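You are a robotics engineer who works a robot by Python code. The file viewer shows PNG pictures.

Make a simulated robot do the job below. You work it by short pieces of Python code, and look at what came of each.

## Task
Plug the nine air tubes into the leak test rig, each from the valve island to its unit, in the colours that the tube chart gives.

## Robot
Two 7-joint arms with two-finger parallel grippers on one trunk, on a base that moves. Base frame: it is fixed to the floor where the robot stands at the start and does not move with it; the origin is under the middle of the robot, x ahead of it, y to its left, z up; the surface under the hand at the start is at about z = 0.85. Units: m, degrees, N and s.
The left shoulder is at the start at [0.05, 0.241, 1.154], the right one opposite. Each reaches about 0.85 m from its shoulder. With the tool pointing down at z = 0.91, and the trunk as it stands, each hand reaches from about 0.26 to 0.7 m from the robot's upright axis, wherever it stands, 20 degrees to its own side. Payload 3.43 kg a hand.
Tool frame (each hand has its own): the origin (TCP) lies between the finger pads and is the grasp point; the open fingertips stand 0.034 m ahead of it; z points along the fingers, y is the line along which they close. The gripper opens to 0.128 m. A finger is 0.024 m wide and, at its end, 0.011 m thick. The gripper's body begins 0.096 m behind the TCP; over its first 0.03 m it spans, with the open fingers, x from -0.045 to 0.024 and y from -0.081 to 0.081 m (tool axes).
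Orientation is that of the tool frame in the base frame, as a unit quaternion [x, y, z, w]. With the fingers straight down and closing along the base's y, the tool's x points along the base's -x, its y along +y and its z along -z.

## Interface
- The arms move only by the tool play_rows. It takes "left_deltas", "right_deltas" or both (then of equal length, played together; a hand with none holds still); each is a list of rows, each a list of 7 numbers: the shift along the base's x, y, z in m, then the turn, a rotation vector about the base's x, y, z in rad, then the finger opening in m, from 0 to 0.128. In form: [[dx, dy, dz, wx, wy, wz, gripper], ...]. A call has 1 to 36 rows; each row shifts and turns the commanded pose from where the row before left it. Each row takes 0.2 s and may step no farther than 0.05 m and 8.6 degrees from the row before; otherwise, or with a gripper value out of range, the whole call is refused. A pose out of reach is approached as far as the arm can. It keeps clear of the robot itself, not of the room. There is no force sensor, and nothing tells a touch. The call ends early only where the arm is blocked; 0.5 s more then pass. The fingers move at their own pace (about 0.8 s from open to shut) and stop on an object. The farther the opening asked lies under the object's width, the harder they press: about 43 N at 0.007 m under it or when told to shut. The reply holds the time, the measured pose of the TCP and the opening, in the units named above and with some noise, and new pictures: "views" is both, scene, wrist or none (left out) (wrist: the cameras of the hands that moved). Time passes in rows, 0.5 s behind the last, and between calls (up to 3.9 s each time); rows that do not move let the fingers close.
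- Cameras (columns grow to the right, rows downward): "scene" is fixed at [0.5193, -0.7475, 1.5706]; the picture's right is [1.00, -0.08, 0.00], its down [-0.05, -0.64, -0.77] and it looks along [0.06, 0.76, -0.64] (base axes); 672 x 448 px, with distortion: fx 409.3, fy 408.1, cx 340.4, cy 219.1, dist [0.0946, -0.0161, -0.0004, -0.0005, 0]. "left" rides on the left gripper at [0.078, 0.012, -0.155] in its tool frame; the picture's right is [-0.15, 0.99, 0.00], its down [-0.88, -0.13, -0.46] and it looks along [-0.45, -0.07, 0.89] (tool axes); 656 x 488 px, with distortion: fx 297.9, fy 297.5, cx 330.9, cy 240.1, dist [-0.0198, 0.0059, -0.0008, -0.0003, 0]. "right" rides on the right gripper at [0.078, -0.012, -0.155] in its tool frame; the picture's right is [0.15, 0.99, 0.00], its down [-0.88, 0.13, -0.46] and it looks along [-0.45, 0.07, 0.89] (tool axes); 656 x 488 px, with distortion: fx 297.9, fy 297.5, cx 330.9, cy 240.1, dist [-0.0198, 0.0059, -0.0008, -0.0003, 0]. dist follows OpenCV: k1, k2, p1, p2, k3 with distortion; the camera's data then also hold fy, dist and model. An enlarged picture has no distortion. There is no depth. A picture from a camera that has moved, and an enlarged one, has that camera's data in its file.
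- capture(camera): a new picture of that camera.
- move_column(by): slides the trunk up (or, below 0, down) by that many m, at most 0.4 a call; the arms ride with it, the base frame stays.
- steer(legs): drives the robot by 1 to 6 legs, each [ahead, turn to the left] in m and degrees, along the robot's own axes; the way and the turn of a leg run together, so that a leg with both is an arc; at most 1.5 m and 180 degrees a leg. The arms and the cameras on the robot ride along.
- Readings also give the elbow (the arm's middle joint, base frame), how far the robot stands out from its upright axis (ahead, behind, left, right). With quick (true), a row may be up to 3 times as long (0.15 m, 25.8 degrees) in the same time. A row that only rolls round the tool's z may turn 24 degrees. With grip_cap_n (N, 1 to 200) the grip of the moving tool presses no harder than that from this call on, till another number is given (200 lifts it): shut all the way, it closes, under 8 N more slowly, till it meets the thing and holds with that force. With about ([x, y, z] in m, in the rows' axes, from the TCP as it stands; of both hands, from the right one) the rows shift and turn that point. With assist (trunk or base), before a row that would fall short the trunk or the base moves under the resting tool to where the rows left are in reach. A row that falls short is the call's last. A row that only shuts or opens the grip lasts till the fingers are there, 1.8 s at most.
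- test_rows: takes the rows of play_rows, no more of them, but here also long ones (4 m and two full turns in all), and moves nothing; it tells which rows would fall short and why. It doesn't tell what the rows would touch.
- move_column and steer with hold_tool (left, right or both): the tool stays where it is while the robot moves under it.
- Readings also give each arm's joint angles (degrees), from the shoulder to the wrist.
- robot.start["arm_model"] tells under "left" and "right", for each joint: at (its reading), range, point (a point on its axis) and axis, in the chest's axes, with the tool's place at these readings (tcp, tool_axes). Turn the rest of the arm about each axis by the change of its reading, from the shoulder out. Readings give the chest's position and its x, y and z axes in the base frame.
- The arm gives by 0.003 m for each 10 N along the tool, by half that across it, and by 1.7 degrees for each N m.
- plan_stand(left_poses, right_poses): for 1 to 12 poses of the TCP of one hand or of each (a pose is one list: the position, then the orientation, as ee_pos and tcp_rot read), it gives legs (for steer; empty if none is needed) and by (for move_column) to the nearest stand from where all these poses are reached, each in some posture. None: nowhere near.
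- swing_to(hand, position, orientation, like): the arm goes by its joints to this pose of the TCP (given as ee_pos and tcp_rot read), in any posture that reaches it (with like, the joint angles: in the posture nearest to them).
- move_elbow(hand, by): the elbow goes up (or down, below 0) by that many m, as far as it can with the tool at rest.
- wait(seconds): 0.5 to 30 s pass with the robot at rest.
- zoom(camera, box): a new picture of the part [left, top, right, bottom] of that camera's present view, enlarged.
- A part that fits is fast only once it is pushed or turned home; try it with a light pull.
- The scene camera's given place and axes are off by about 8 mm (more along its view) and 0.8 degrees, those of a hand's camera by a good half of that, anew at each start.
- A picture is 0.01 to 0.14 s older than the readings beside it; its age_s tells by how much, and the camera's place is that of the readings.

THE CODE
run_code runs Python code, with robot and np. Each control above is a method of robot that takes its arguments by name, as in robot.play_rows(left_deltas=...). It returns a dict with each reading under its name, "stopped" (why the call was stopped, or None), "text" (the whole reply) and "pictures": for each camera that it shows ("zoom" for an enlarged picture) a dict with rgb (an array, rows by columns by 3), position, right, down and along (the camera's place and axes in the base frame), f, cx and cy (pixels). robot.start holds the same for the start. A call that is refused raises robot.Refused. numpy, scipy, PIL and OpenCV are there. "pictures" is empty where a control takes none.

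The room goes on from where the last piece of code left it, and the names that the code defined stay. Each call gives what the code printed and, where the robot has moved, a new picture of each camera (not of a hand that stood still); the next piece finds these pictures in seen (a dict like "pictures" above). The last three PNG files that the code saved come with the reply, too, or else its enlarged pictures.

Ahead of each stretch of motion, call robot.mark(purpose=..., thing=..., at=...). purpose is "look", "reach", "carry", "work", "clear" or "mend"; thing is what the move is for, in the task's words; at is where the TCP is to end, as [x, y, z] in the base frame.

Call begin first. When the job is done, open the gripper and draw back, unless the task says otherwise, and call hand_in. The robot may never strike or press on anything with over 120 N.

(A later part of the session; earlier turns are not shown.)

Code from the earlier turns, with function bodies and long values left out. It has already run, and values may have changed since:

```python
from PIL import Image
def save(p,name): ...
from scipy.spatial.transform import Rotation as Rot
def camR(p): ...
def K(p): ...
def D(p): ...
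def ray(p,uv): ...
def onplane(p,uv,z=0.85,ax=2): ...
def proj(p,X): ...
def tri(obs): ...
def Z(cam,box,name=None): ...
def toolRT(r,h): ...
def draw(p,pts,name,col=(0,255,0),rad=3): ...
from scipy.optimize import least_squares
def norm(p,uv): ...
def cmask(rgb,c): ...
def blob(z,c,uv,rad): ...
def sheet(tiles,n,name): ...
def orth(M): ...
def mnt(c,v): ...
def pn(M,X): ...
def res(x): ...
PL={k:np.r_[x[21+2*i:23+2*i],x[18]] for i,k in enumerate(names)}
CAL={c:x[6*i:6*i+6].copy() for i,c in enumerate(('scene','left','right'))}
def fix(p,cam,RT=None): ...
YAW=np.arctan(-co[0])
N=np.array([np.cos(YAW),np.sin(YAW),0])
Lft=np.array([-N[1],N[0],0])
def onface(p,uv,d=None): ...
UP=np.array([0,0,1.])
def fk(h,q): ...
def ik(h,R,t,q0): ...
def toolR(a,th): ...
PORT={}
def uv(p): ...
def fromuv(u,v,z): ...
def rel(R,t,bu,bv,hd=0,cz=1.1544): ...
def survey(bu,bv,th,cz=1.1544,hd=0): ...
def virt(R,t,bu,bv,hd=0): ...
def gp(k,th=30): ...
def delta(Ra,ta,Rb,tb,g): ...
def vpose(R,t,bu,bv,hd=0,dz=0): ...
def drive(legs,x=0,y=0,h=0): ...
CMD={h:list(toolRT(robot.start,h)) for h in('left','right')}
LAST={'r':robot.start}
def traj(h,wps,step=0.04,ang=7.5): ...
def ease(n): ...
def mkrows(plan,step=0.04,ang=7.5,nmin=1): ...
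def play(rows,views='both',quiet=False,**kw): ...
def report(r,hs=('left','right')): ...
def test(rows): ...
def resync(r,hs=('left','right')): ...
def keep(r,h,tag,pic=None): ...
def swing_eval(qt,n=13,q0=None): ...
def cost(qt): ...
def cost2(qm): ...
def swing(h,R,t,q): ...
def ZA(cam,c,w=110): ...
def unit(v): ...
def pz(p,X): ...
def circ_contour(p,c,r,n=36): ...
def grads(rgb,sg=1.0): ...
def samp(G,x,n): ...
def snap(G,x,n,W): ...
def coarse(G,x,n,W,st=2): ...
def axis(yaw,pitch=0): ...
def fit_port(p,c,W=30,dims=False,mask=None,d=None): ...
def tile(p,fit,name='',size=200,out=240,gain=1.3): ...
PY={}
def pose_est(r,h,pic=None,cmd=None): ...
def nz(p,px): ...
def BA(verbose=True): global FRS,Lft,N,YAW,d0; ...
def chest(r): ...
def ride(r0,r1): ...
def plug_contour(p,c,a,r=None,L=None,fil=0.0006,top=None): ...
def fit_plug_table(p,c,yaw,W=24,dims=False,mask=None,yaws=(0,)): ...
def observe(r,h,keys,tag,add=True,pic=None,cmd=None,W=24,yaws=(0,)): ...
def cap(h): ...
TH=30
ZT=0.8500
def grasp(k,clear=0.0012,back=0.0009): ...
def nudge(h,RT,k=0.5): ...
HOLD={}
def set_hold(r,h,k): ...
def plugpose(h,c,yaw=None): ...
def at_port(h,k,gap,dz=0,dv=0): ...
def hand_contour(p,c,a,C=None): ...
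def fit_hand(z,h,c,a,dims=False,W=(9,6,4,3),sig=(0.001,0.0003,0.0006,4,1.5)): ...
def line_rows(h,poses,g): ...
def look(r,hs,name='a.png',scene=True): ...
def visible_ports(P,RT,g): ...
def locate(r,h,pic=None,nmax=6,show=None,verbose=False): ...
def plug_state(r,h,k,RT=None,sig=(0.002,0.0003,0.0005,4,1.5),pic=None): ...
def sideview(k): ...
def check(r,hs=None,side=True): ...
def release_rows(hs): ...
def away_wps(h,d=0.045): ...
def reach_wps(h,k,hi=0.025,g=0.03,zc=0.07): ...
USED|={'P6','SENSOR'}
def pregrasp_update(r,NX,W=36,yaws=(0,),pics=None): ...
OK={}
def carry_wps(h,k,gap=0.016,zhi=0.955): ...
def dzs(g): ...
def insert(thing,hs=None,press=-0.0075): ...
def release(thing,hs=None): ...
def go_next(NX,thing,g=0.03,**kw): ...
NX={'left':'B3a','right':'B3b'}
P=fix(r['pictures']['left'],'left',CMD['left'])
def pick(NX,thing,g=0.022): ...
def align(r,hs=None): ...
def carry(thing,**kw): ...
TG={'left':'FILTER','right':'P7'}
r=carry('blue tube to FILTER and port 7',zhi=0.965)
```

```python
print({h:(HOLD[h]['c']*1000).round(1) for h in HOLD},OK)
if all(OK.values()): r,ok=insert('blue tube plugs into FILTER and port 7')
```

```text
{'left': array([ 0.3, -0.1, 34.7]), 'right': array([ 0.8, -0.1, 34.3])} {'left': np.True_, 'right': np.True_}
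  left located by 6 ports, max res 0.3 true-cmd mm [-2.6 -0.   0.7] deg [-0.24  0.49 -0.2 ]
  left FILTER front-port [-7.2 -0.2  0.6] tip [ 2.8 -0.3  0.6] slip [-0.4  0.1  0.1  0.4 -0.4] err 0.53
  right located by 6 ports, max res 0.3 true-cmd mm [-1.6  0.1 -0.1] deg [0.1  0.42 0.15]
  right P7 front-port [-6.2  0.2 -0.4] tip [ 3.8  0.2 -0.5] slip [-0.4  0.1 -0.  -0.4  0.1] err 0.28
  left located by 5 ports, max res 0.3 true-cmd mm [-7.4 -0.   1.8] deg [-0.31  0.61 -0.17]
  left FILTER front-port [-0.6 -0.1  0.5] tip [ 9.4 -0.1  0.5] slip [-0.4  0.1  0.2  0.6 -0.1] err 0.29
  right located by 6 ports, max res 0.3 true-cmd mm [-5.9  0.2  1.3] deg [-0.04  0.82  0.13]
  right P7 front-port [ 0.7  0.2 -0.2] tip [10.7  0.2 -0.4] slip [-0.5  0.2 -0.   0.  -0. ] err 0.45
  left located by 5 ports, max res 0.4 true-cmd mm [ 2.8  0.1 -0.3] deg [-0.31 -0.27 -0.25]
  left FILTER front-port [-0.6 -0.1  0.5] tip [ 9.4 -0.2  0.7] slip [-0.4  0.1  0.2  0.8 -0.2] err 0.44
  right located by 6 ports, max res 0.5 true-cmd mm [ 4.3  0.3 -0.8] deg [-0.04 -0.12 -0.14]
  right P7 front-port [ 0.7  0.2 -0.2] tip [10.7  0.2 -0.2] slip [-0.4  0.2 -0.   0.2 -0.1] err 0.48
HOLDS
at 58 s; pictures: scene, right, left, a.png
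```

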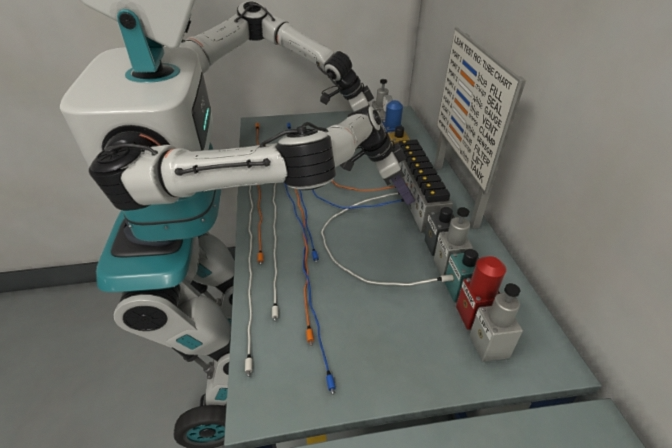

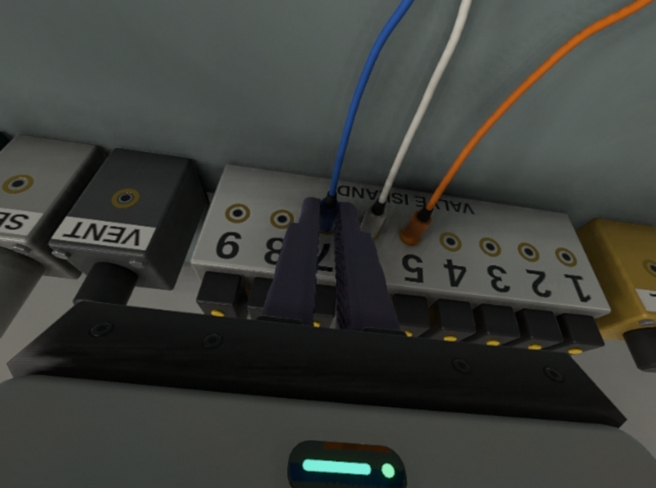

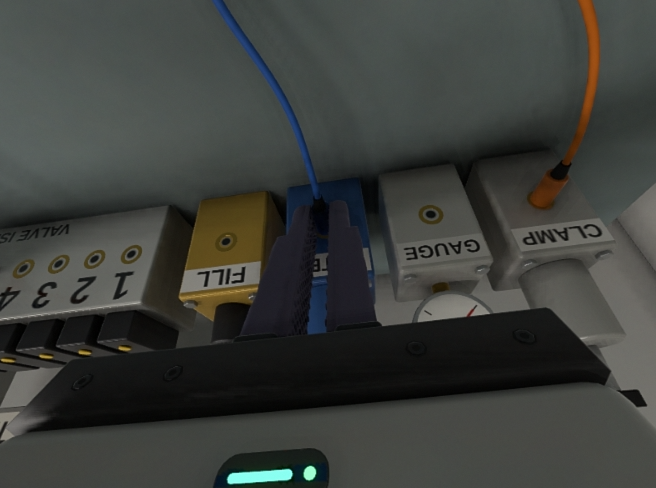

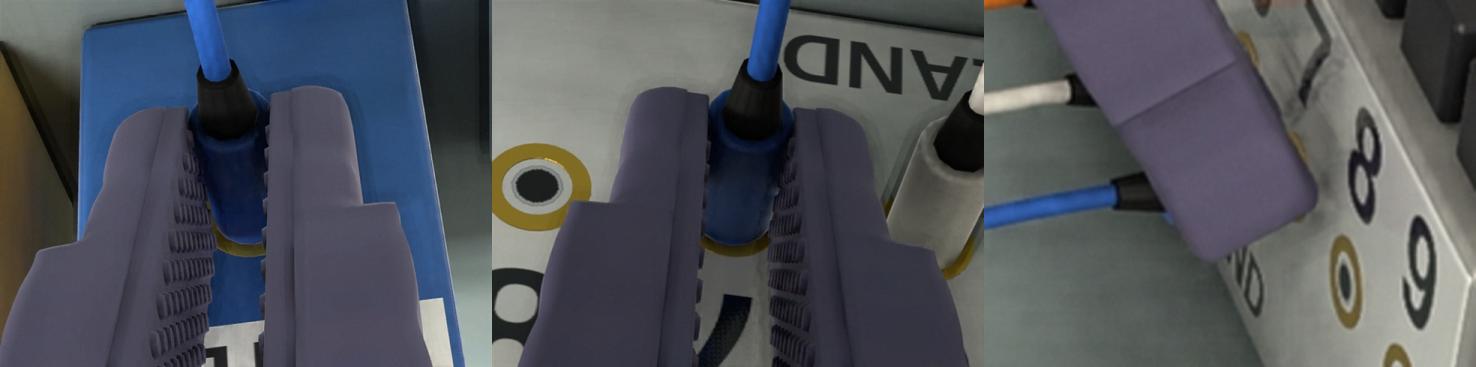

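```python
def grasp(k,clear=0.0012,back=0.0014):
    a=axis(PY[k]); R=toolR(a,TH); tip=PL[k]-back*a; tip[2]=ZT+clear+0.012*np.sin(np.radians(TH))
    return R,tip-0.034*R[:,2]
r=release('blue tube plugs')
NX={'left':'B2a','right':'B2b'}; r=go_next(NX,'second blue tube, both plugs',g=0.026)
```

```text
left located by 5 ports, max res 0.4 true-cmd mm [ 2.8  0.1 -0.3] deg [-0.31 -0.27 -0.25]
  left FILTER front-port [-0.6 -0.1  0.5] tip [ 9.4 -0.2  0.7] slip [-0.4  0.1  0.2  0.8 -0.2] err 0.33
  right located by 6 ports, max res 0.5 true-cmd mm [ 4.3  0.3 -0.8] deg [-0.03 -0.12 -0.14]
  right P7 front-port [ 0.7  0.2 -0.2] tip [10.7  0.2 -0.1] slip [-0.4  0.2 -0.   0.2 -0.1] err 0.55
left t=59.0 uvz [0.7716 0.3801 0.9276] err mm [-1.2 -0.1 -1.3] deg [-0.26  0.15 -0.34] g 0.0193 q [106, 50, -116, 96, -104, 55, -127]
right t=59.0 uvz [0.7748 0.0439 0.9291] err mm [0.1 0.9 1.2] deg [ 0.07  0.33 -0.25] g 0.019 q [102, 16, -110, 83, -106, 64, -106]
16 rows
left t=63.3 uvz [0.5062 0.5606 0.9118] err mm [-0.3 -2.4  0.2] deg [-0.2  -0.31 -0.42] g 0.0258 q [114, 80, -124, 127, -113, 102, -41]
right t=63.3 uvz [ 0.522  -0.0685  0.9112] err mm [-1.1 -1.2 -0.4] deg [ 0.22  0.   -0.04] g 0.026 q [105, 20, -113, 115, -84, 98, -2]
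  left located by 0 ports, max res 0.0 true-cmd mm [-0.8 -2.7  0.2] deg [-0.18 -0.34 -0.43]
  left B2a moved mm [ 1.5 -0.3  0. ] yaw 95.4 (-0.2) r 6.43 L 23.5 good 0.98
  right located by 0 ports, max res 0.0 true-cmd mm [-1.  -1.6  0.1] deg [ 0.19 -0.01 -0.06]
  right B2b moved mm [ 0.  -0.1  0. ] yaw -83.5 (1.2) r 6.40 L 24.0 good 0.88
at 63 s; pictures: scene, right, left, a.png
```

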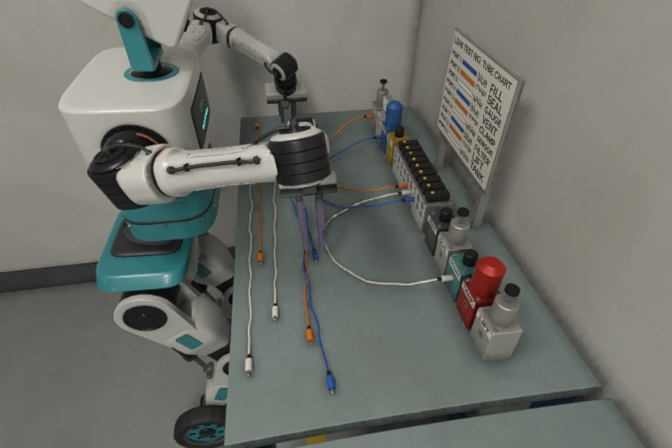

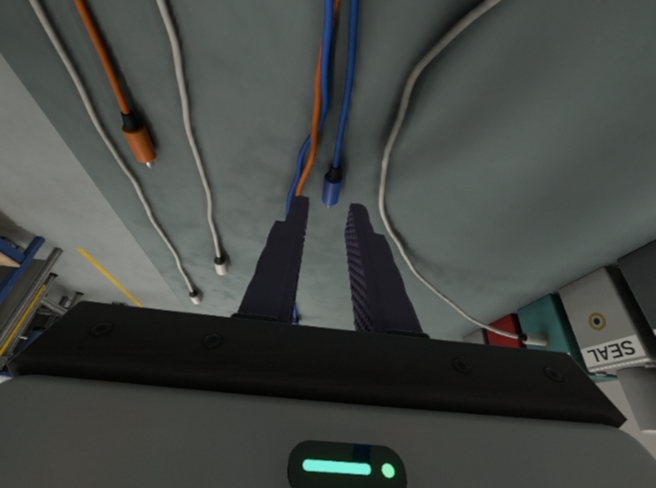

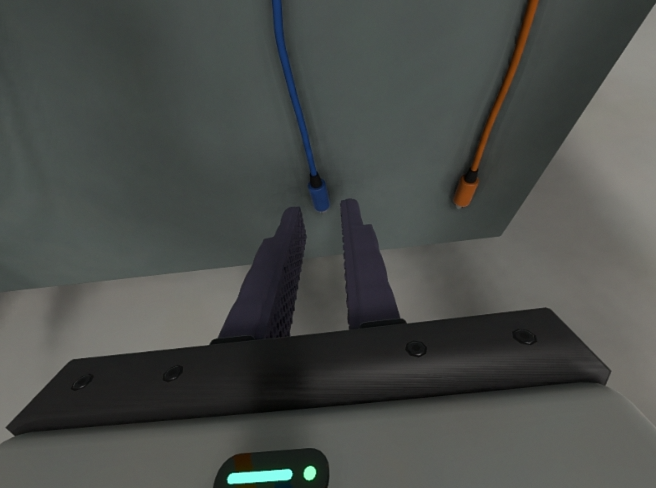

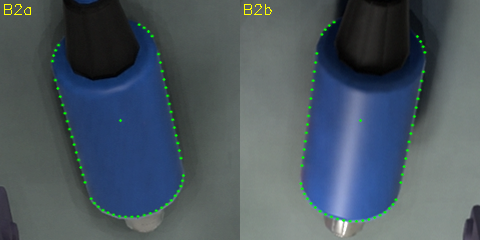

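```python
for h in NX:
    p=cap(h); print(h,'camera moved since',(uv(p['position']-r['pictures'][h]['position'])*1000).round(1))
    RT=pose_est(r,h); P=fix(p,h,RT); k=NX[h]; z=ZA(h,proj(P,PL[k])); f=fit_plug_table(fix(z,h,RT),PL[k],PY[k],24); print('  plug now vs before',(uv(f['c']-PL[k])*1000).round(1))
P=fix(p,'right',CMD['right']); print([(uv(onplane(P,u,0.853)-PL['B2b'])*1000).round(0) for u in[(313,145),(308,165),(303,182),(299,193)]])
zz=Z('right',[260,0,400,220],'a.png')
```

```text
left camera moved since [0. 0. 0.]
  plug now vs before [-0.  0.  0.]
right camera moved since [0. 0. 0.]
  plug now vs before [-0. -0.  0.]
[array([-17.,  34.,  -4.]), array([-19.,  16.,  -4.]), array([-21.,  -1.,  -4.]), array([-23., -14.,  -4.])]
at 63 s; pictures: a.png
```

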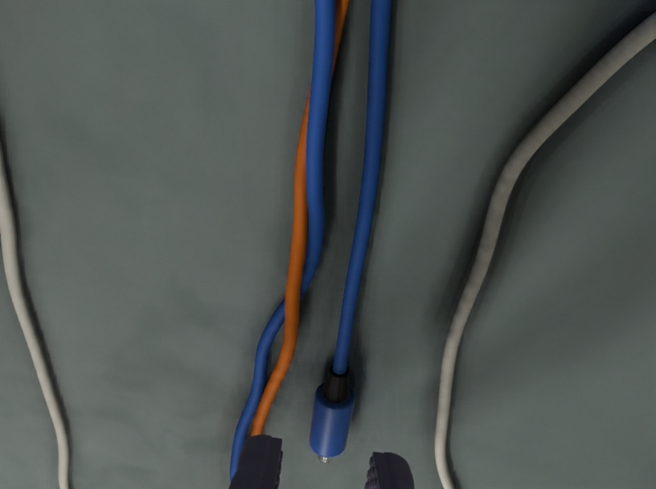

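```python
PL['B2b']=PL['B2b']+0.0013*N
r=pick(NX,'second blue tube, both plugs',{'left':0.022,'right':0.018}); print(OK)
```

```text
left t=65.1 uvz [0.5074 0.563  0.8858] err mm [-0.4  0.4 -0.8] deg [ 0.02  0.09 -0.08] g 0.0109 q [110, 78, -126, 125, -115, 98, -40]
right t=65.1 uvz [ 0.5221 -0.0665  0.8877] err mm [-2.   0.9  1.1] deg [-0.09  0.56 -0.02] g 0.0112 q [103, 19, -115, 114, -87, 96, -2]
  left plug in tool [-0.6  0.  34.7] fit [-0.63  0.12 -0.01  0.03 -0.15] 0.44
  right plug in tool [-0.6  0.  36.2] fit [-1.54  0.11 -0.28  0.13 -0.01] 0.66
{'left': np.True_, 'right': np.True_}
at 65 s; pictures: scene, right, left, a.png
```

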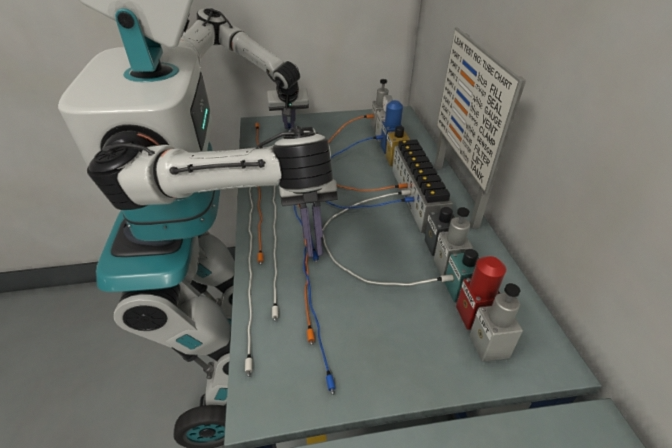

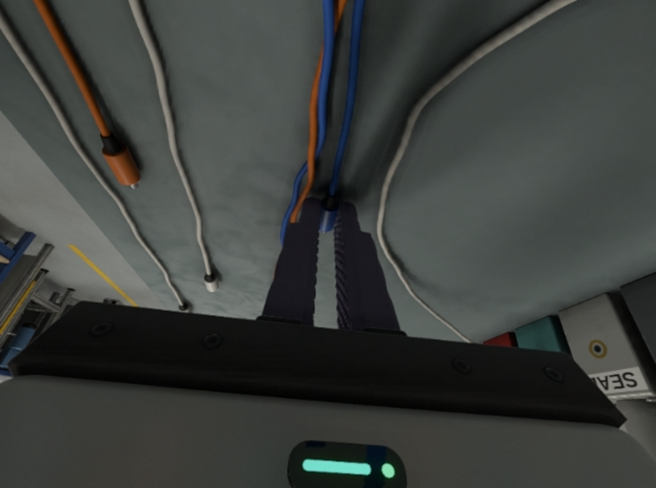

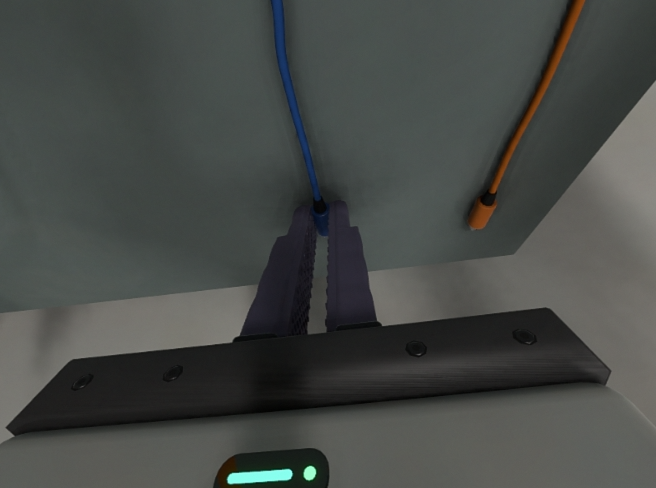

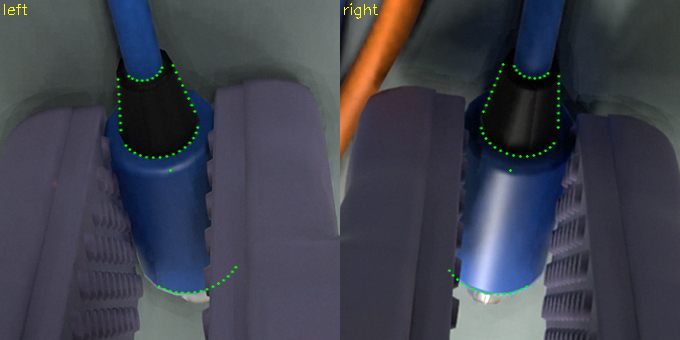

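```python
def carry_wps(h,k,gap=0.016,zhi=0.955):
    H=HOLD[h]; c0=CMD[h][1]+CMD[h][0]@H['c']; y0=PY[H['k']]; c1=PORT[k]-(0.012+gap)*N; out=[]; a,b=uv(c0),uv(c1)
    for sv,su,sy,z,du in((0.07,0.06,0.08,0.9,0),(0.5,0.7,0.6,zhi,-0.01),(0.98,1,0.99,0.935,-0.014)):
        c=fromuv(a[0]+(b[0]-a[0])*su+du,a[1]+(b[1]-a[1])*sv,z); out.append((*plugpose(h,c,y0+(YAW-y0)*sy),0.0))
    out.append((*at_port(h,k,gap,dz=0.0004),0.0)); return out
TG={'left':'P4','right':'VENT'}
r=carry('second blue tube to port 4 and VENT',zhi=0.99)
Image.fromarray(sideview('VENT')).save('b.png')
```

```text
22 rows
left t=70.0 uvz [0.7578 0.137  0.9271] err mm [ 0.7  1.  -1. ] deg [ 0.08 -0.04 -0.25] g 0.0109 q [100, 15, -107, 86, -110, 68, -101]
right t=70.0 uvz [ 0.7569 -0.0959  0.9285] err mm [-0.3 -0.8 -0.9] deg [-0.21 -0.   -0.08] g 0.0113 q [103, 39, -112, 98, -110, 61, -114]
  left located by 6 ports, max res 0.1 true-cmd mm [ 1.2  1.  -0.4] deg [ 0.16 -0.1  -0.1 ]
  left P4 front-port [-14.9   0.9   0.3] tip [-4.9  0.8  0.3] slip [-0.1  0.1 -0.1  0.3 -0.3] err 0.50
  right located by 5 ports, max res 0.3 true-cmd mm [ 0.5  0.8 -0.1] deg [-0.28 -0.04 -0.05]
  right VENT front-port [-15.6   0.7   0.3] tip [-5.6  0.7  0.3] slip [-0.1  0.   0.   0.1 -0. ] err 0.55
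at 70 s; pictures: scene, right, left, c.png, b.png
```

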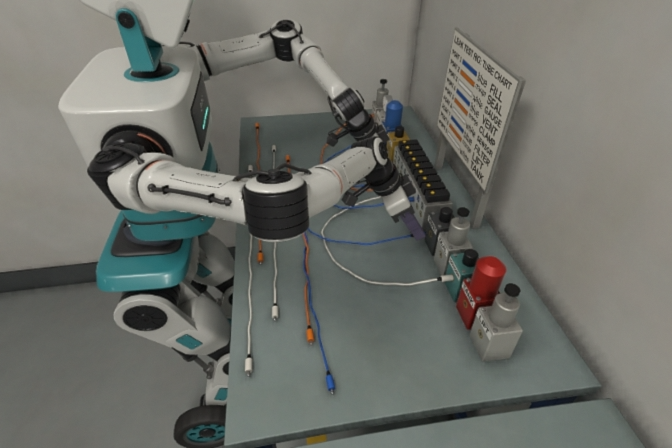

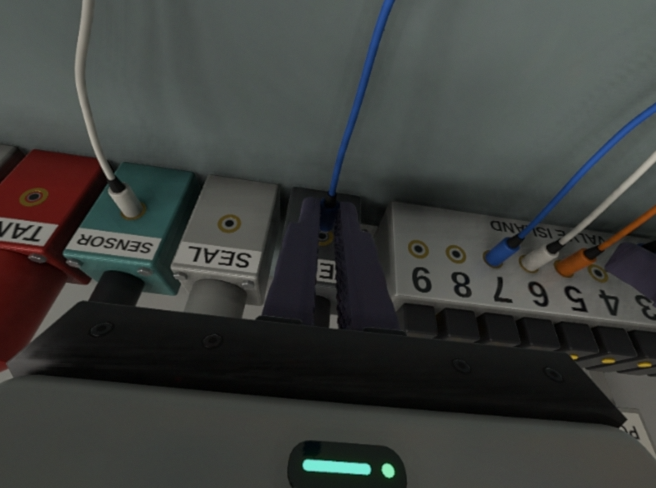

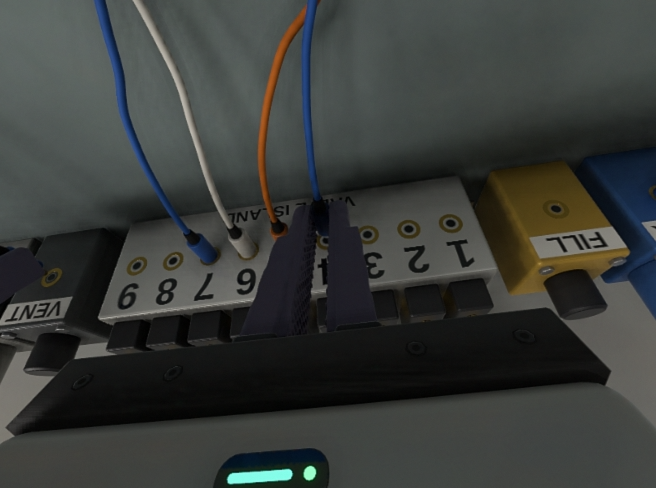

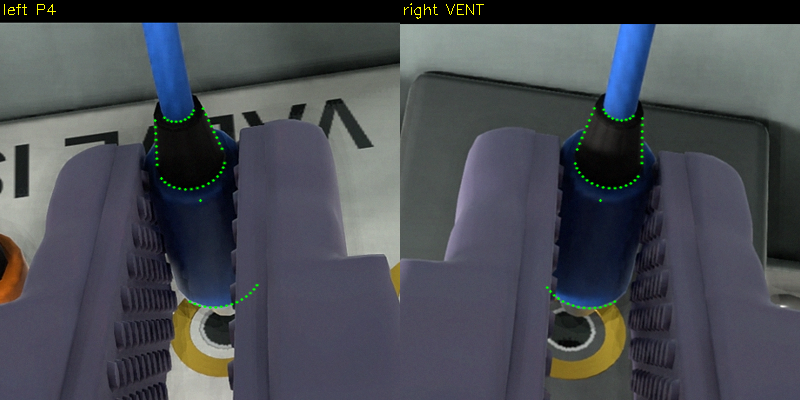

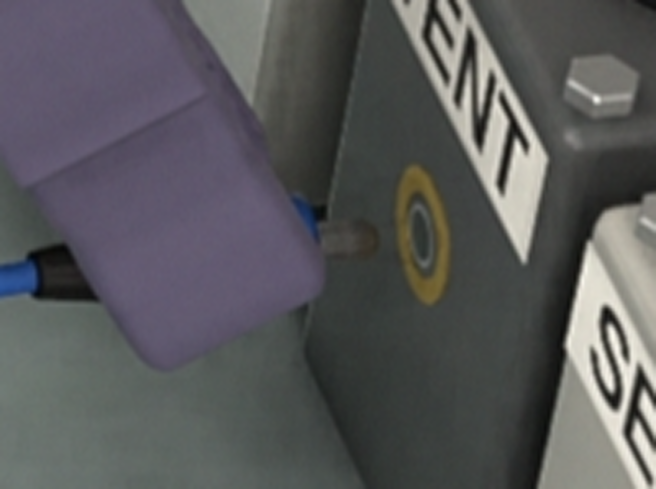

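```python
if all(OK.values()): r,ok=insert('blue tube plugs into port 4 and VENT')
z=Z('scene',[230,130,440,410],'b.png')
```

```text
left located by 6 ports, max res 0.3 true-cmd mm [-2.7  0.1  0.9] deg [ 0.06  0.31 -0.11]
  left P4 front-port [-6.9  0.2  0.2] tip [ 3.1  0.2 -0.2] slip [ 0.   0.2  0.1 -2.  -0.1] err 0.47
  right located by 4 ports, max res 0.2 true-cmd mm [-2.7 -0.2  0.4] deg [ 0.17  0.04 -0.11]
  right VENT front-port [-6.9 -0.   0.8] tip [ 3.1 -0.   0.9] slip [-0.1  0.1  0.   1.   0.2] err 0.55
  left located by 6 ports, max res 0.2 true-cmd mm [-7.1 -0.1  2.3] deg [ 0.2   0.74 -0.05]
  left P4 front-port [-0.  -0.2  0.1] tip [10.  -0.3 -0.3] slip [ 0.   0.2  0.  -1.9 -0.6] err 0.52
  right located by 4 ports, max res 3.6 true-cmd mm [-7.4 -1.   1.8] deg [0.42 0.71 0.58]
  right VENT front-port [-0.5 -0.5  0.4] tip [ 9.5 -0.4  0.4] slip [-0.2  0.1 -0.   0.7  0.1] err 0.38
  left located by 6 ports, max res 0.2 true-cmd mm [ 2.9  0.1 -0.1] deg [ 0.04 -0.46 -0.13]
  left P4 front-port [ 0.  -0.2  0.1] tip [10.  -0.3 -0.1] slip [ 0.1  0.2  0.  -1.8 -0.6] err 0.51
  right located by 4 ports, max res 3.8 true-cmd mm [ 2.6 -1.3 -0.4] deg [ 0.71 -0.33  0.72]
  right VENT front-port [-0.6 -0.5  0.4] tip [ 9.4 -0.4  0.6] slip [-0.2  0.1 -0.   0.6  0. ] err 0.48
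HOLDS
at 74 s; pictures: scene, right, left, a.png, b.png
```

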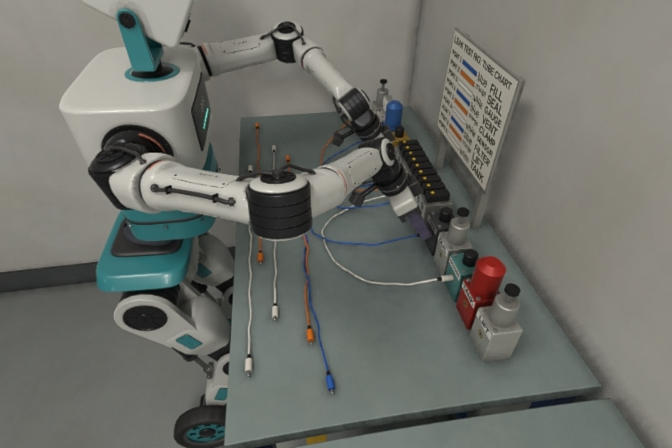

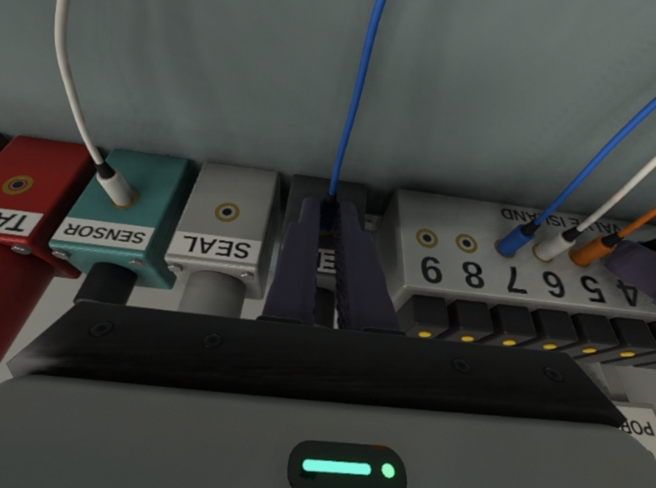

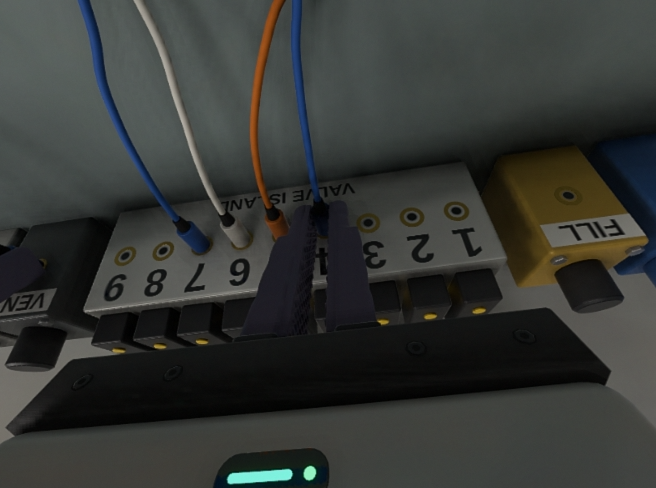

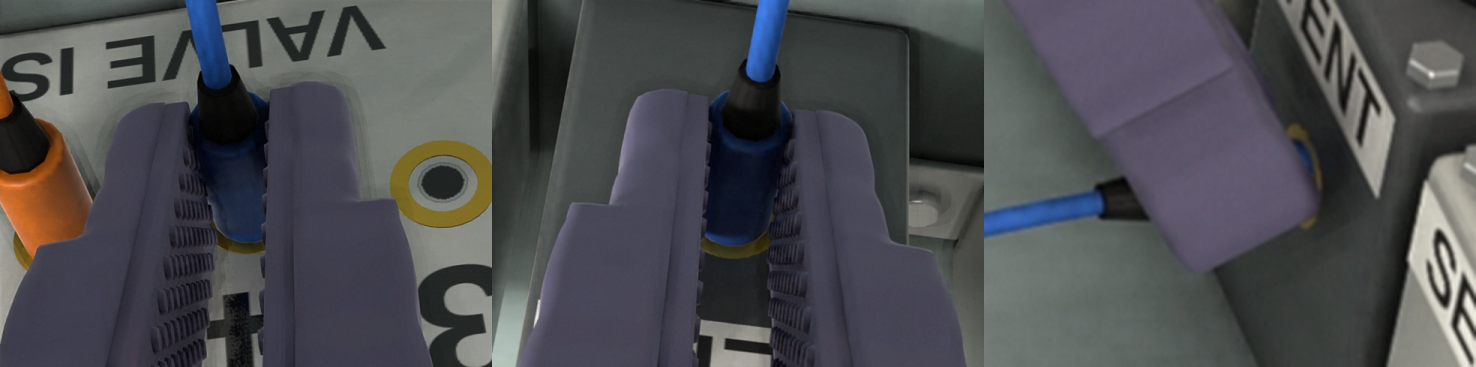

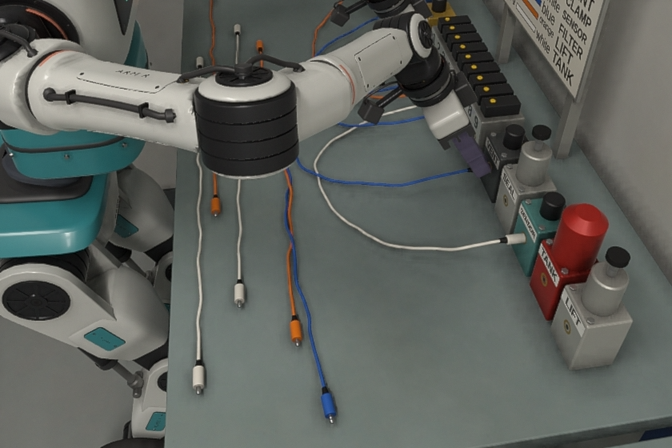

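```python
def locate(r,h,pic=None,nmax=6,show=None,verbose=False):
    pic=pic if pic is not None else r['pictures'][h]; RT=pose_est(r,h,pic); P=fix(pic,h,RT); ks=visible_ports(P,RT,r[h+'_gripper_width'])
    ks.sort(key=lambda k:PORT[k]@Lft)
    if len(ks)>nmax: ks=[ks[i] for i in np.round(np.linspace(0,len(ks)-1,nmax)).astype(int)]
    ob=[];tl=[]
    for k in ks:
        z=ZA(h,proj(P,PORT[k])); p=fix(z,h,RT); f=fit_port(p,PORT[k],24); tl.append(tile(p,f,k,220,160))
        x,n=f['x'],np.vstack([circ_contour(p,f['c'],f['ring'])[1],circ_contour(p,f['c'],f['hole'],24)[1]]); e,w=snap(grads(z['rgb']),x,n,3)
        good=np.mean((w>0.3)&(np.linalg.norm(e-x,axis=1)<1.6))
        if f['err']<0.9 and good>0.6: ob.append((k,nz(z,f['px'])))
    if show: sheet(tl,6,show)
    M=mnt(h,CAL[h])
    def pose(d): return Rot.from_rotvec(d[:3]*np.radians(0.15)).as_matrix()@RT[0],RT[1]+d[3:]*0.0008
    def rs(d):
        R,t=pose(d); return np.concatenate([(pn(M,R.T@(PORT[k]-t))-n)/0.0005 for k,n in ob]+[d])
    s=least_squares(rs,np.zeros(6),loss='soft_l1',f_scale=1.5); R,t=pose(s.x)
    print(' ',h,'located by',[k for k,_ in ob],'res %.1f'%(np.abs(s.fun[:-6]).max() if ob else 0),'true-cmd mm',(uv(t-CMD[h][1])*1000).round(1),'deg',np.degrees(Rot.from_matrix(R@CMD[h][0].T).as_rotvec()).round(2))
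    return R,t
r=release('blue tube plugs')
def tposes(plan):
    rows={h:line_rows(h,ps,0.02) for h,ps in plan.items()}
    return robot.test_rows(**{h+'_deltas':rr for h,rr in rows.items()})['text']
Lp=[(CMD['left'][0],CMD['left'][1]+0.08*UP)]+[(grasp('W2a')[0],grasp('W2a')[1]+0.05*UP+0.06*N)]*5
Rp=[(CMD['right'][0],CMD['right'][1]+0.05*UP-0.03*N)]*2+[at_port('right','P2',0.04,dz=0.06),at_port('right','P1',0.03,dz=0.037),at_port('right','P1',0.016),at_port('right','P1',-0.008)]
print(tposes({'left':Lp,'right':Rp}))
NX={'left':'B1a','right':'B1b'}; r=go_next(NX,'third blue tube, both plugs',g=0.026)
z=Z('scene',[240,140,420,400],'b.png')
```

```text
left located by ['P9', 'P8', 'P2', 'P1', 'FILL'] res 0.2 true-cmd mm [ 2.9  0.1 -0.1] deg [ 0.03 -0.47 -0.13]
  left P4 front-port [ 0.1 -0.   0.1] tip [10.1 -0.1 -0.1] slip [ 0.1  0.2  0.1 -1.7 -0.3] err 0.51
  right located by ['SEAL', 'P9', 'P8'] res 0.2 true-cmd mm [ 2.3 -0.2 -0.2] deg [ 0.26 -0.35 -0.09]
  right VENT front-port [-0.8 -0.1  0.6] tip [ 9.2 -0.1  0.8] slip [-0.2  0.1 -0.   0.6  0.1] err 0.51
left t=75.3 uvz [0.7712 0.1363 0.9284] err mm [-2.1  0.1  0.7] deg [-0.04 -0.05  0.2 ] g 0.0188 q [99, 14, -107, 82, -109, 67, -104]
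right t=75.3 uvz [ 0.7742 -0.0955  0.9312] err mm [ 1.7 -0.2  1.7] deg [ 0.37  0.16 -0.05] g 0.019 q [102, 37, -111, 93, -108, 60, -118]
right hand would fall short: row 6 (row 6: the arm would meet the robot's body; short by 0.012 m and 0.0 degrees; no clear posture reaches the last pose from here; it does with the base 0.2 m ahead and 0.0 to the left; it does with the tool turned by [2.0, -30.0, 0.0] degrees about the base axes; with assist the robot looks for a place from which the rows are in reach)
17 rows
left t=79.2 uvz [0.4683 0.2359 0.9105] err mm [-0.8 -1.4 -1.1] deg [ 0.38 -0.17  0.18] g 0.0258 q [108, 12, -115, 118, -74, 93, 15]
right t=79.2 uvz [ 0.514  -0.3876  0.9114] err mm [-0.1 -0.6 -0.2] deg [-0.05 -0.21  0.  ] g 0.0258 q [111, 82, -120, 123, -117, 98, -54]
  left located by [] res 0.0 true-cmd mm [-0.8 -0.5 -0.8] deg [ 0.37 -0.19  0.19]
  left B1a moved mm [-0.2  0.6  0. ] yaw 99.8 (0.1) r 6.43 L 23.5 good 0.95
  right located by [] res 0.0 true-cmd mm [-0.1 -1.5  0.3] deg [-0.05 -0.2  -0.03]
  right B1b moved mm [-0.7 -0.9  0. ] yaw -82.3 (0.3) r 6.44 L 24.1 good 0.96
at 79 s; pictures: scene, right, left, a.png, b.png
```

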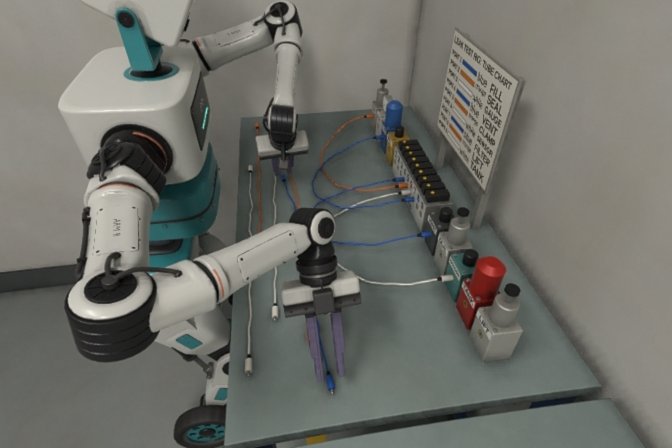

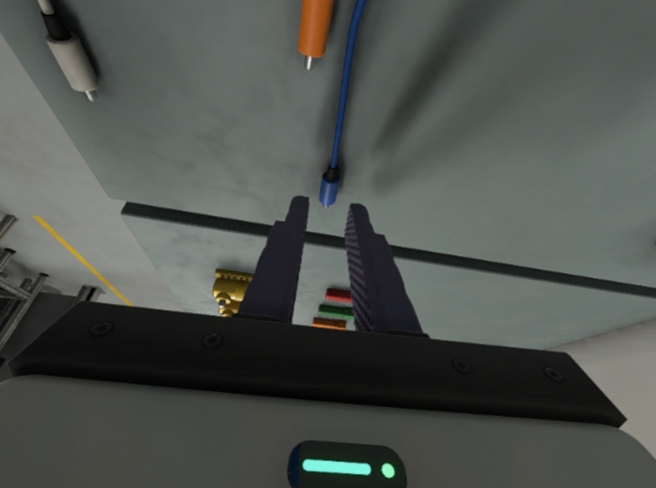

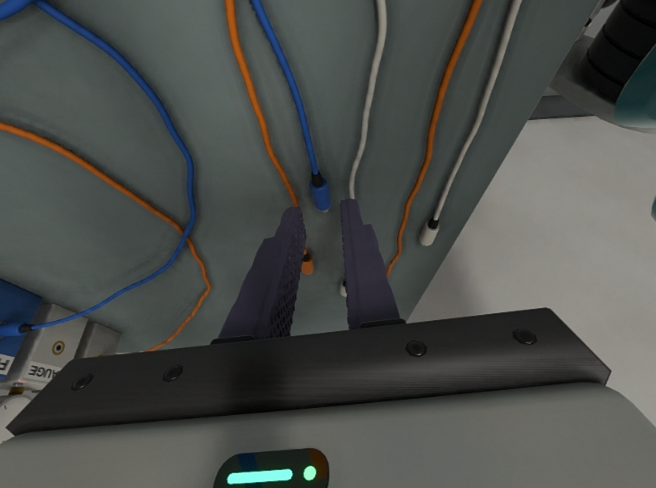

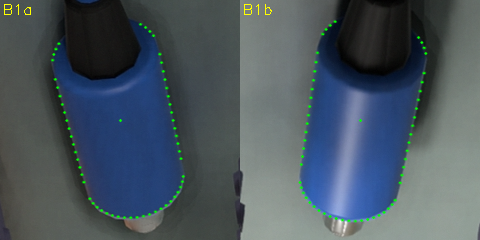

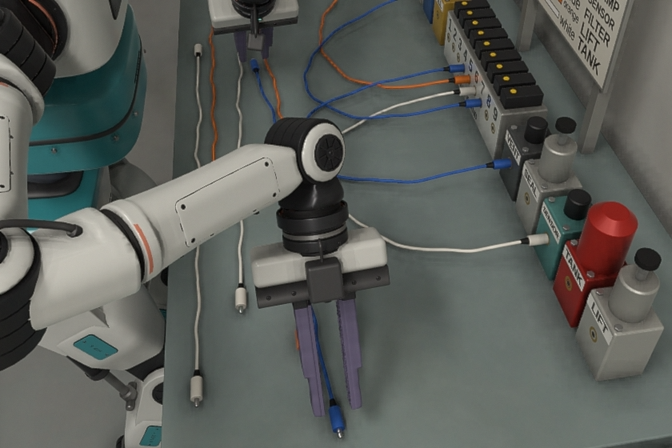

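```python
P=fix(r['pictures']['left'],'left',CMD['left']); print([(uv(onplane(P,u,0.852)-PL['B1a'])*1000).round(0) for u in[(280,168),(287,180),(294,197),(354,170),(352,190)]])
if all(OK.values()): r=pick(NX,'third blue tube, both plugs',{'left':0.018,'right':0.022}); print(OK)
```

```text
[array([ 26., -24.,  -5.]), array([ 23., -12.,  -5.]), array([21.,  6., -5.]), array([-25., -17.,  -5.]), array([-24.,   3.,  -5.])]
left t=81.1 uvz [0.4696 0.2379 0.8864] err mm [ 0.6 -0.1 -0.2] deg [-0.15 -0.06  0.1 ] g 0.0113 q [106, 12, -117, 117, -77, 91, 16]
right t=81.1 uvz [ 0.5128 -0.3868  0.8869] err mm [-0.5  1.   0.3] deg [-0.06 -0.09  0.14] g 0.011 q [107, 81, -122, 122, -120, 94, -52]
  left plug in tool [-0.6  0.  35.1] fit [-1.07 -0.01  0.02 -0.3   0.03] 0.45
  right plug in tool [-0.9  0.  35.7] fit [-0.38  0.68 -0.16  0.9  -0.15] 0.51
{'left': np.True_, 'right': np.True_}
at 81 s; pictures: scene, right, left, a.png
```

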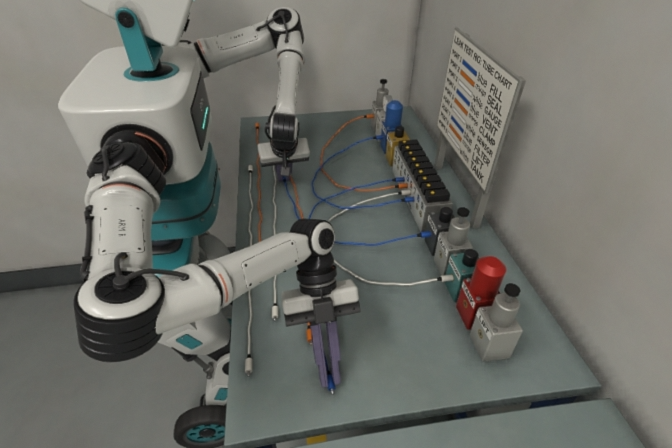

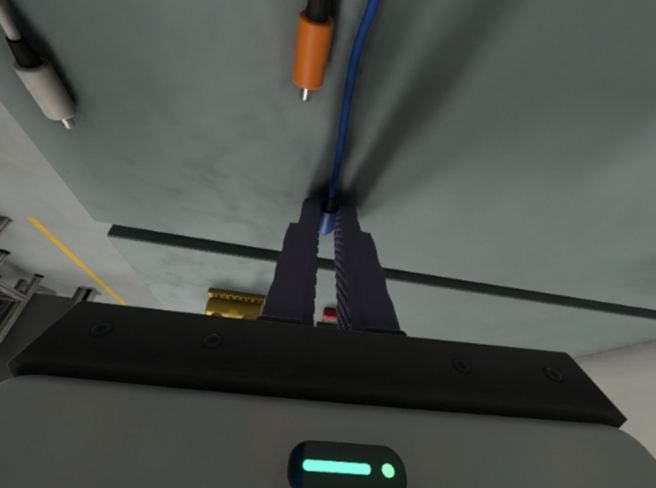

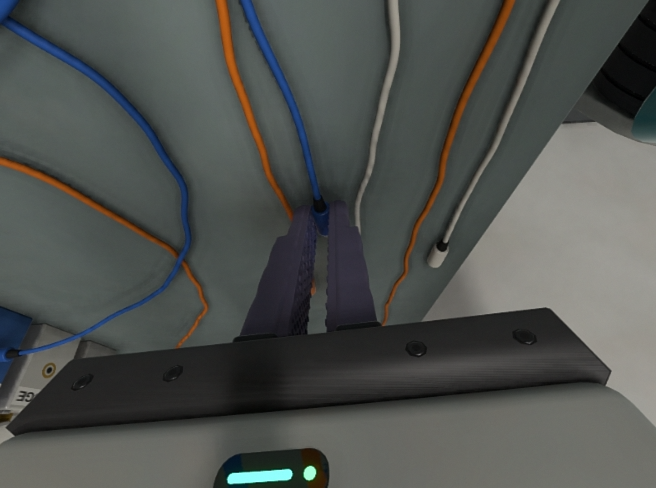

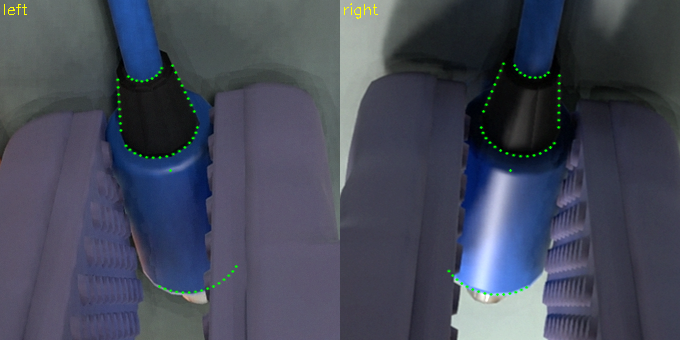

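```python
TG={'left':'FILL'}
for h in HOLD: HOLD[h]['a']=HOLD[h]['a0']
y0=PY['B1b']
wr=[(*plugpose('right',fromuv(0.518,-0.385,0.88),y0+np.radians(2)),0.0),(*plugpose('right',fromuv(0.54,-0.28,0.895),y0+np.radians(12)),0.0),(*plugpose('right',fromuv(0.56,-0.215,0.895),y0+np.radians(20)),0.0)]
rows=mkrows({'left':carry_wps('left','FILL',zhi=0.935),'right':wr},step=0.026,ang=6); print(len(rows['left']))
def plug_track(rows):
    out={}
    for h,rr in rows.items():
        R,t=CMD[h]; P=[]
        for a in rr:
            R=Rot.from_rotvec(a[3:6]).as_matrix()@R; t=t+np.array(a[:3]); P.append(t+R@(HOLD[h]['c']-0.022*HOLD[h]['a']))
        out[h]=np.array(P)
    return out
T=plug_track(rows); print('collar distance',np.linalg.norm(T['left']-T['right'],axis=1).round(3))
if np.linalg.norm(T['left']-T['right'],axis=1).max()<0.632 and test(rows):
    robot.mark(purpose='carry',thing='third blue tube to FILL',at=at_port('left','FILL',0.016)[1].tolist())
    r=play(rows); align(r); z=Z('scene',[240,140,420,400],'b.png')
```

```text
19
collar distance [0.616 0.61  0.604 0.597 0.591 0.584 0.579 0.574 0.569 0.565 0.562 0.56  0.559 0.559 0.558 0.555 0.549 0.542 0.539]
left t=85.4 uvz [0.7566 0.3049 0.9289] err mm [-0.9 -0.2  0.2] deg [-0.01  0.    0.08] g 0.0113 q [108, 40, -118, 99, -108, 57, -112]
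right t=85.4 uvz [ 0.5518 -0.196   0.9236] err mm [-1.   2.2 -1.1] deg [ 0.08 -0.09  0.03] g 0.011 q [109, 49, -116, 129, -106, 97, -36]
  left located by ['P3', 'P2', 'P1', 'GAUGE'] res 0.3 true-cmd mm [0.3 0.6 0.3] deg [ 0.02 -0.04  0.09]
  left FILL front-port [-15.8   0.5   0.8] tip [-5.8  0.5  0.8] slip [-0.1  0.1 -0.1  0.  -0. ] err 0.46
at 85 s; pictures: scene, right, left, c.png, b.png
```

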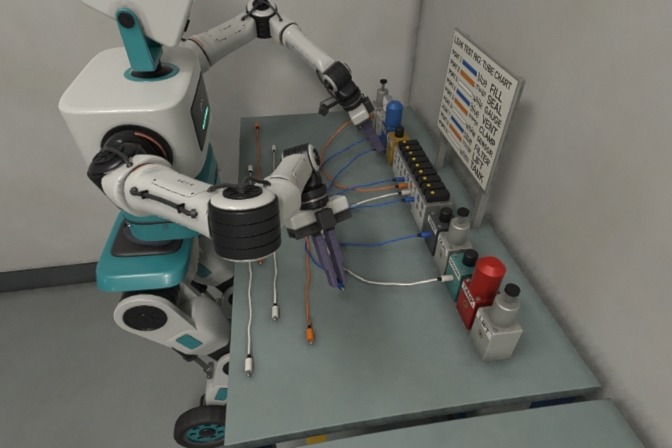

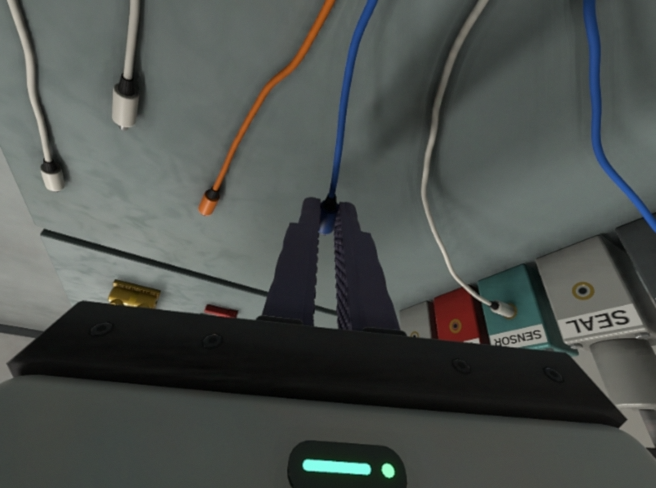

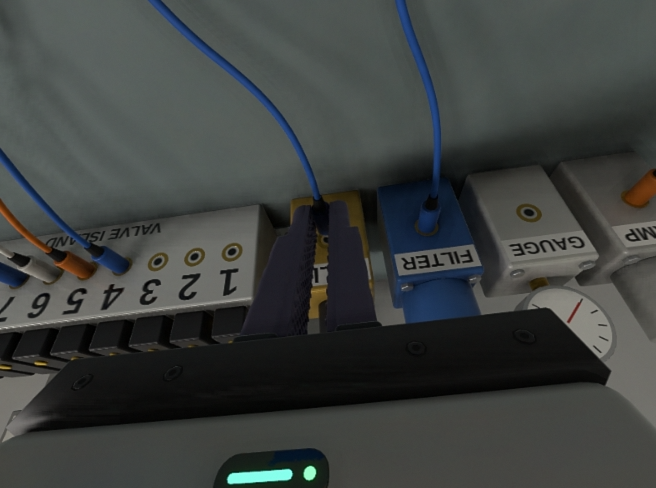

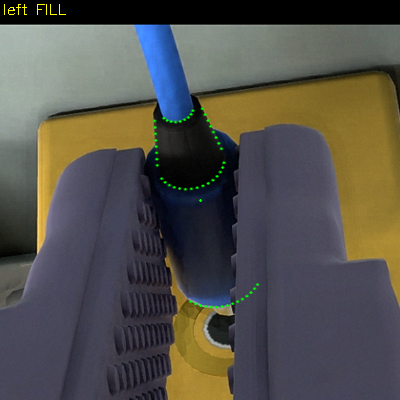

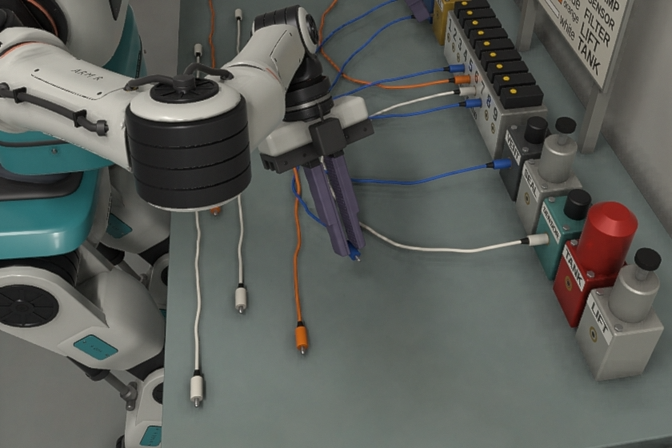

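```python
if OK['left']: r,ok=insert('blue tube plug into FILL',['left'])
if ok:
    Image.open('a.png').save('c.png')
    r=release('blue tube plug',['left'])
    NX={'left':'O2a'}; r=go_next(NX,'second orange tube, left plug',g=0.026)
```

```text
left located by ['P3', 'P2', 'P1', 'GAUGE'] res 0.3 true-cmd mm [-2.4 -0.2  1. ] deg [-0.06  0.61 -0.05]
  left FILL front-port [-6.7  0.   0.9] tip [3.3 0.1 0.9] slip [-0.   0.1  0.2  0.5  0.3] err 0.49
  left located by ['P3', 'P2', 'P1', 'GAUGE'] res 0.3 true-cmd mm [-7.5 -0.2  2.4] deg [0.03 1.06 0.11]
  left FILL front-port [-0.8 -0.2  0.7] tip [ 9.2 -0.2  0.5] slip [-0.2  0.1  0.1  0.1 -0.4] err 0.43
  left located by ['P3', 'P2', 'P1', 'GAUGE'] res 0.2 true-cmd mm [ 2.6 -0.   0.1] deg [-0.08 -0.03 -0.04]
  left FILL front-port [-0.8 -0.1  0.7] tip [ 9.2 -0.1  0.7] slip [-0.2  0.1  0.1  0.3 -0.2] err 0.39
HOLDS
  left located by ['P3', 'P2', 'P1', 'GAUGE'] res 0.2 true-cmd mm [ 2.6 -0.   0.1] deg [-0.08 -0.03 -0.04]
  left FILL front-port [-0.8 -0.1  0.6] tip [ 9.2 -0.1  0.7] slip [-0.2  0.1  0.1  0.2 -0.3] err 0.29
left t=89.3 uvz [0.7727 0.3061 0.9294] err mm [-0.1  1.   0.6] deg [-0.09 -0.   -0.06] g 0.0193 q [108, 39, -118, 95, -105, 56, -115]
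16 rows
left t=92.9 uvz [0.488  0.3438 0.9115] err mm [ 1.7  1.1 -0.1] deg [-0.33 -0.16 -0.01] g 0.0262 q [112, 34, -121, 130, -86, 94, 0]
  left located by [] res 0.0 true-cmd mm [ 1.8  1.4 -0.1] deg [-0.3  -0.19  0.04]
  left O2a moved mm [2.2 0.8 0. ] yaw 94.5 (1.4) r 6.40 L 23.6 good 1.00
at 93 s; pictures: scene, left, c.png, a.png
```

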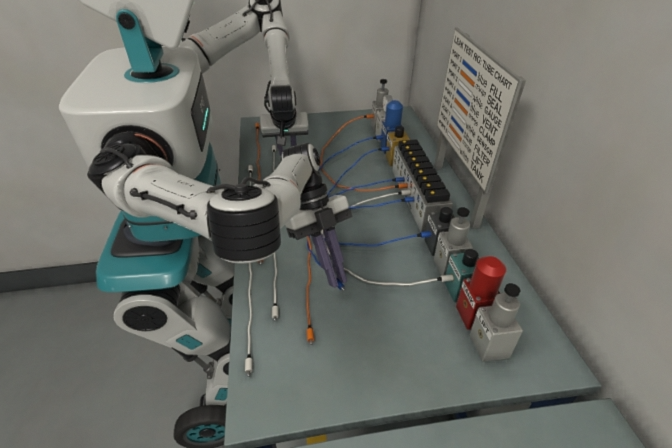

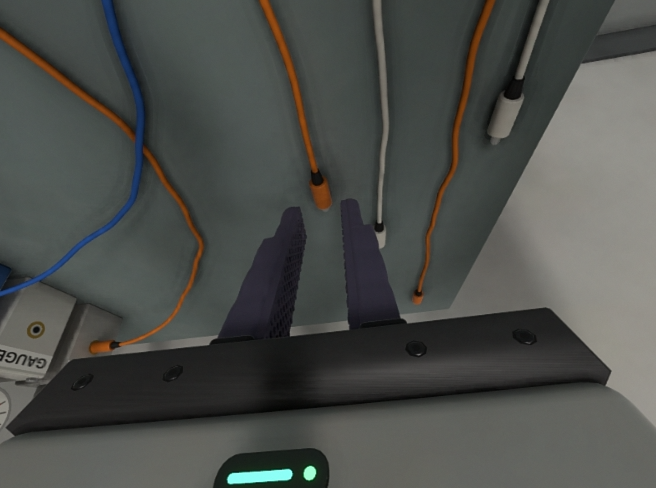

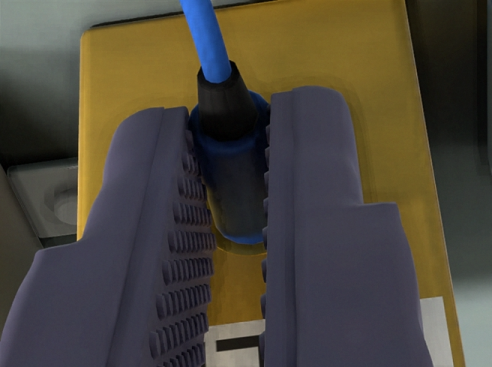

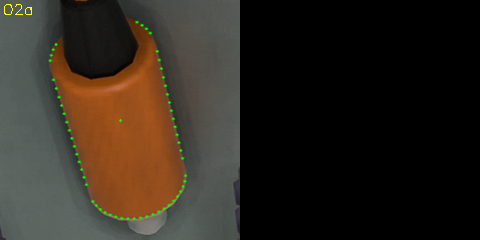

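```python
if OK['left']: r=pick(NX,'second orange tube, left plug',0.022)
if OK['left']:
    TG={'left':'P2'}; r=carry('second orange tube to port 2',zhi=0.975); z=Z('scene',[240,140,420,400],'b.png')
```

```text
left t=94.7 uvz [0.4883 0.3435 0.886 ] err mm [-0.7  0.1 -0.6] deg [0.26 0.37 0.11] g 0.0114 q [109, 32, -123, 128, -89, 93, 2]
  left plug in tool [-0.7  0.  35.3] fit [ 1.02  0.27 -0.02 -0.19 -0.22] 0.26
18 rows
left t=98.8 uvz [0.7524 0.1958 0.9287] err mm [-2.7 -2.2  0.3] deg [ 0.44 -0.1  -0.27] g 0.0113 q [105, 24, -114, 94, -108, 63, -102]
  left located by ['P9', 'P8'] res 0.2 true-cmd mm [-2.  -2.   0.8] deg [ 0.4  -0.15 -0.2 ]
  left P2 front-port [-18.1  -2.    1.3] tip [-8.1 -2.   1.2] slip [-0.2  0.1 -0.  -0.4 -0. ] err 0.37
at 99 s; pictures: scene, left, a.png, c.png, b.png
```

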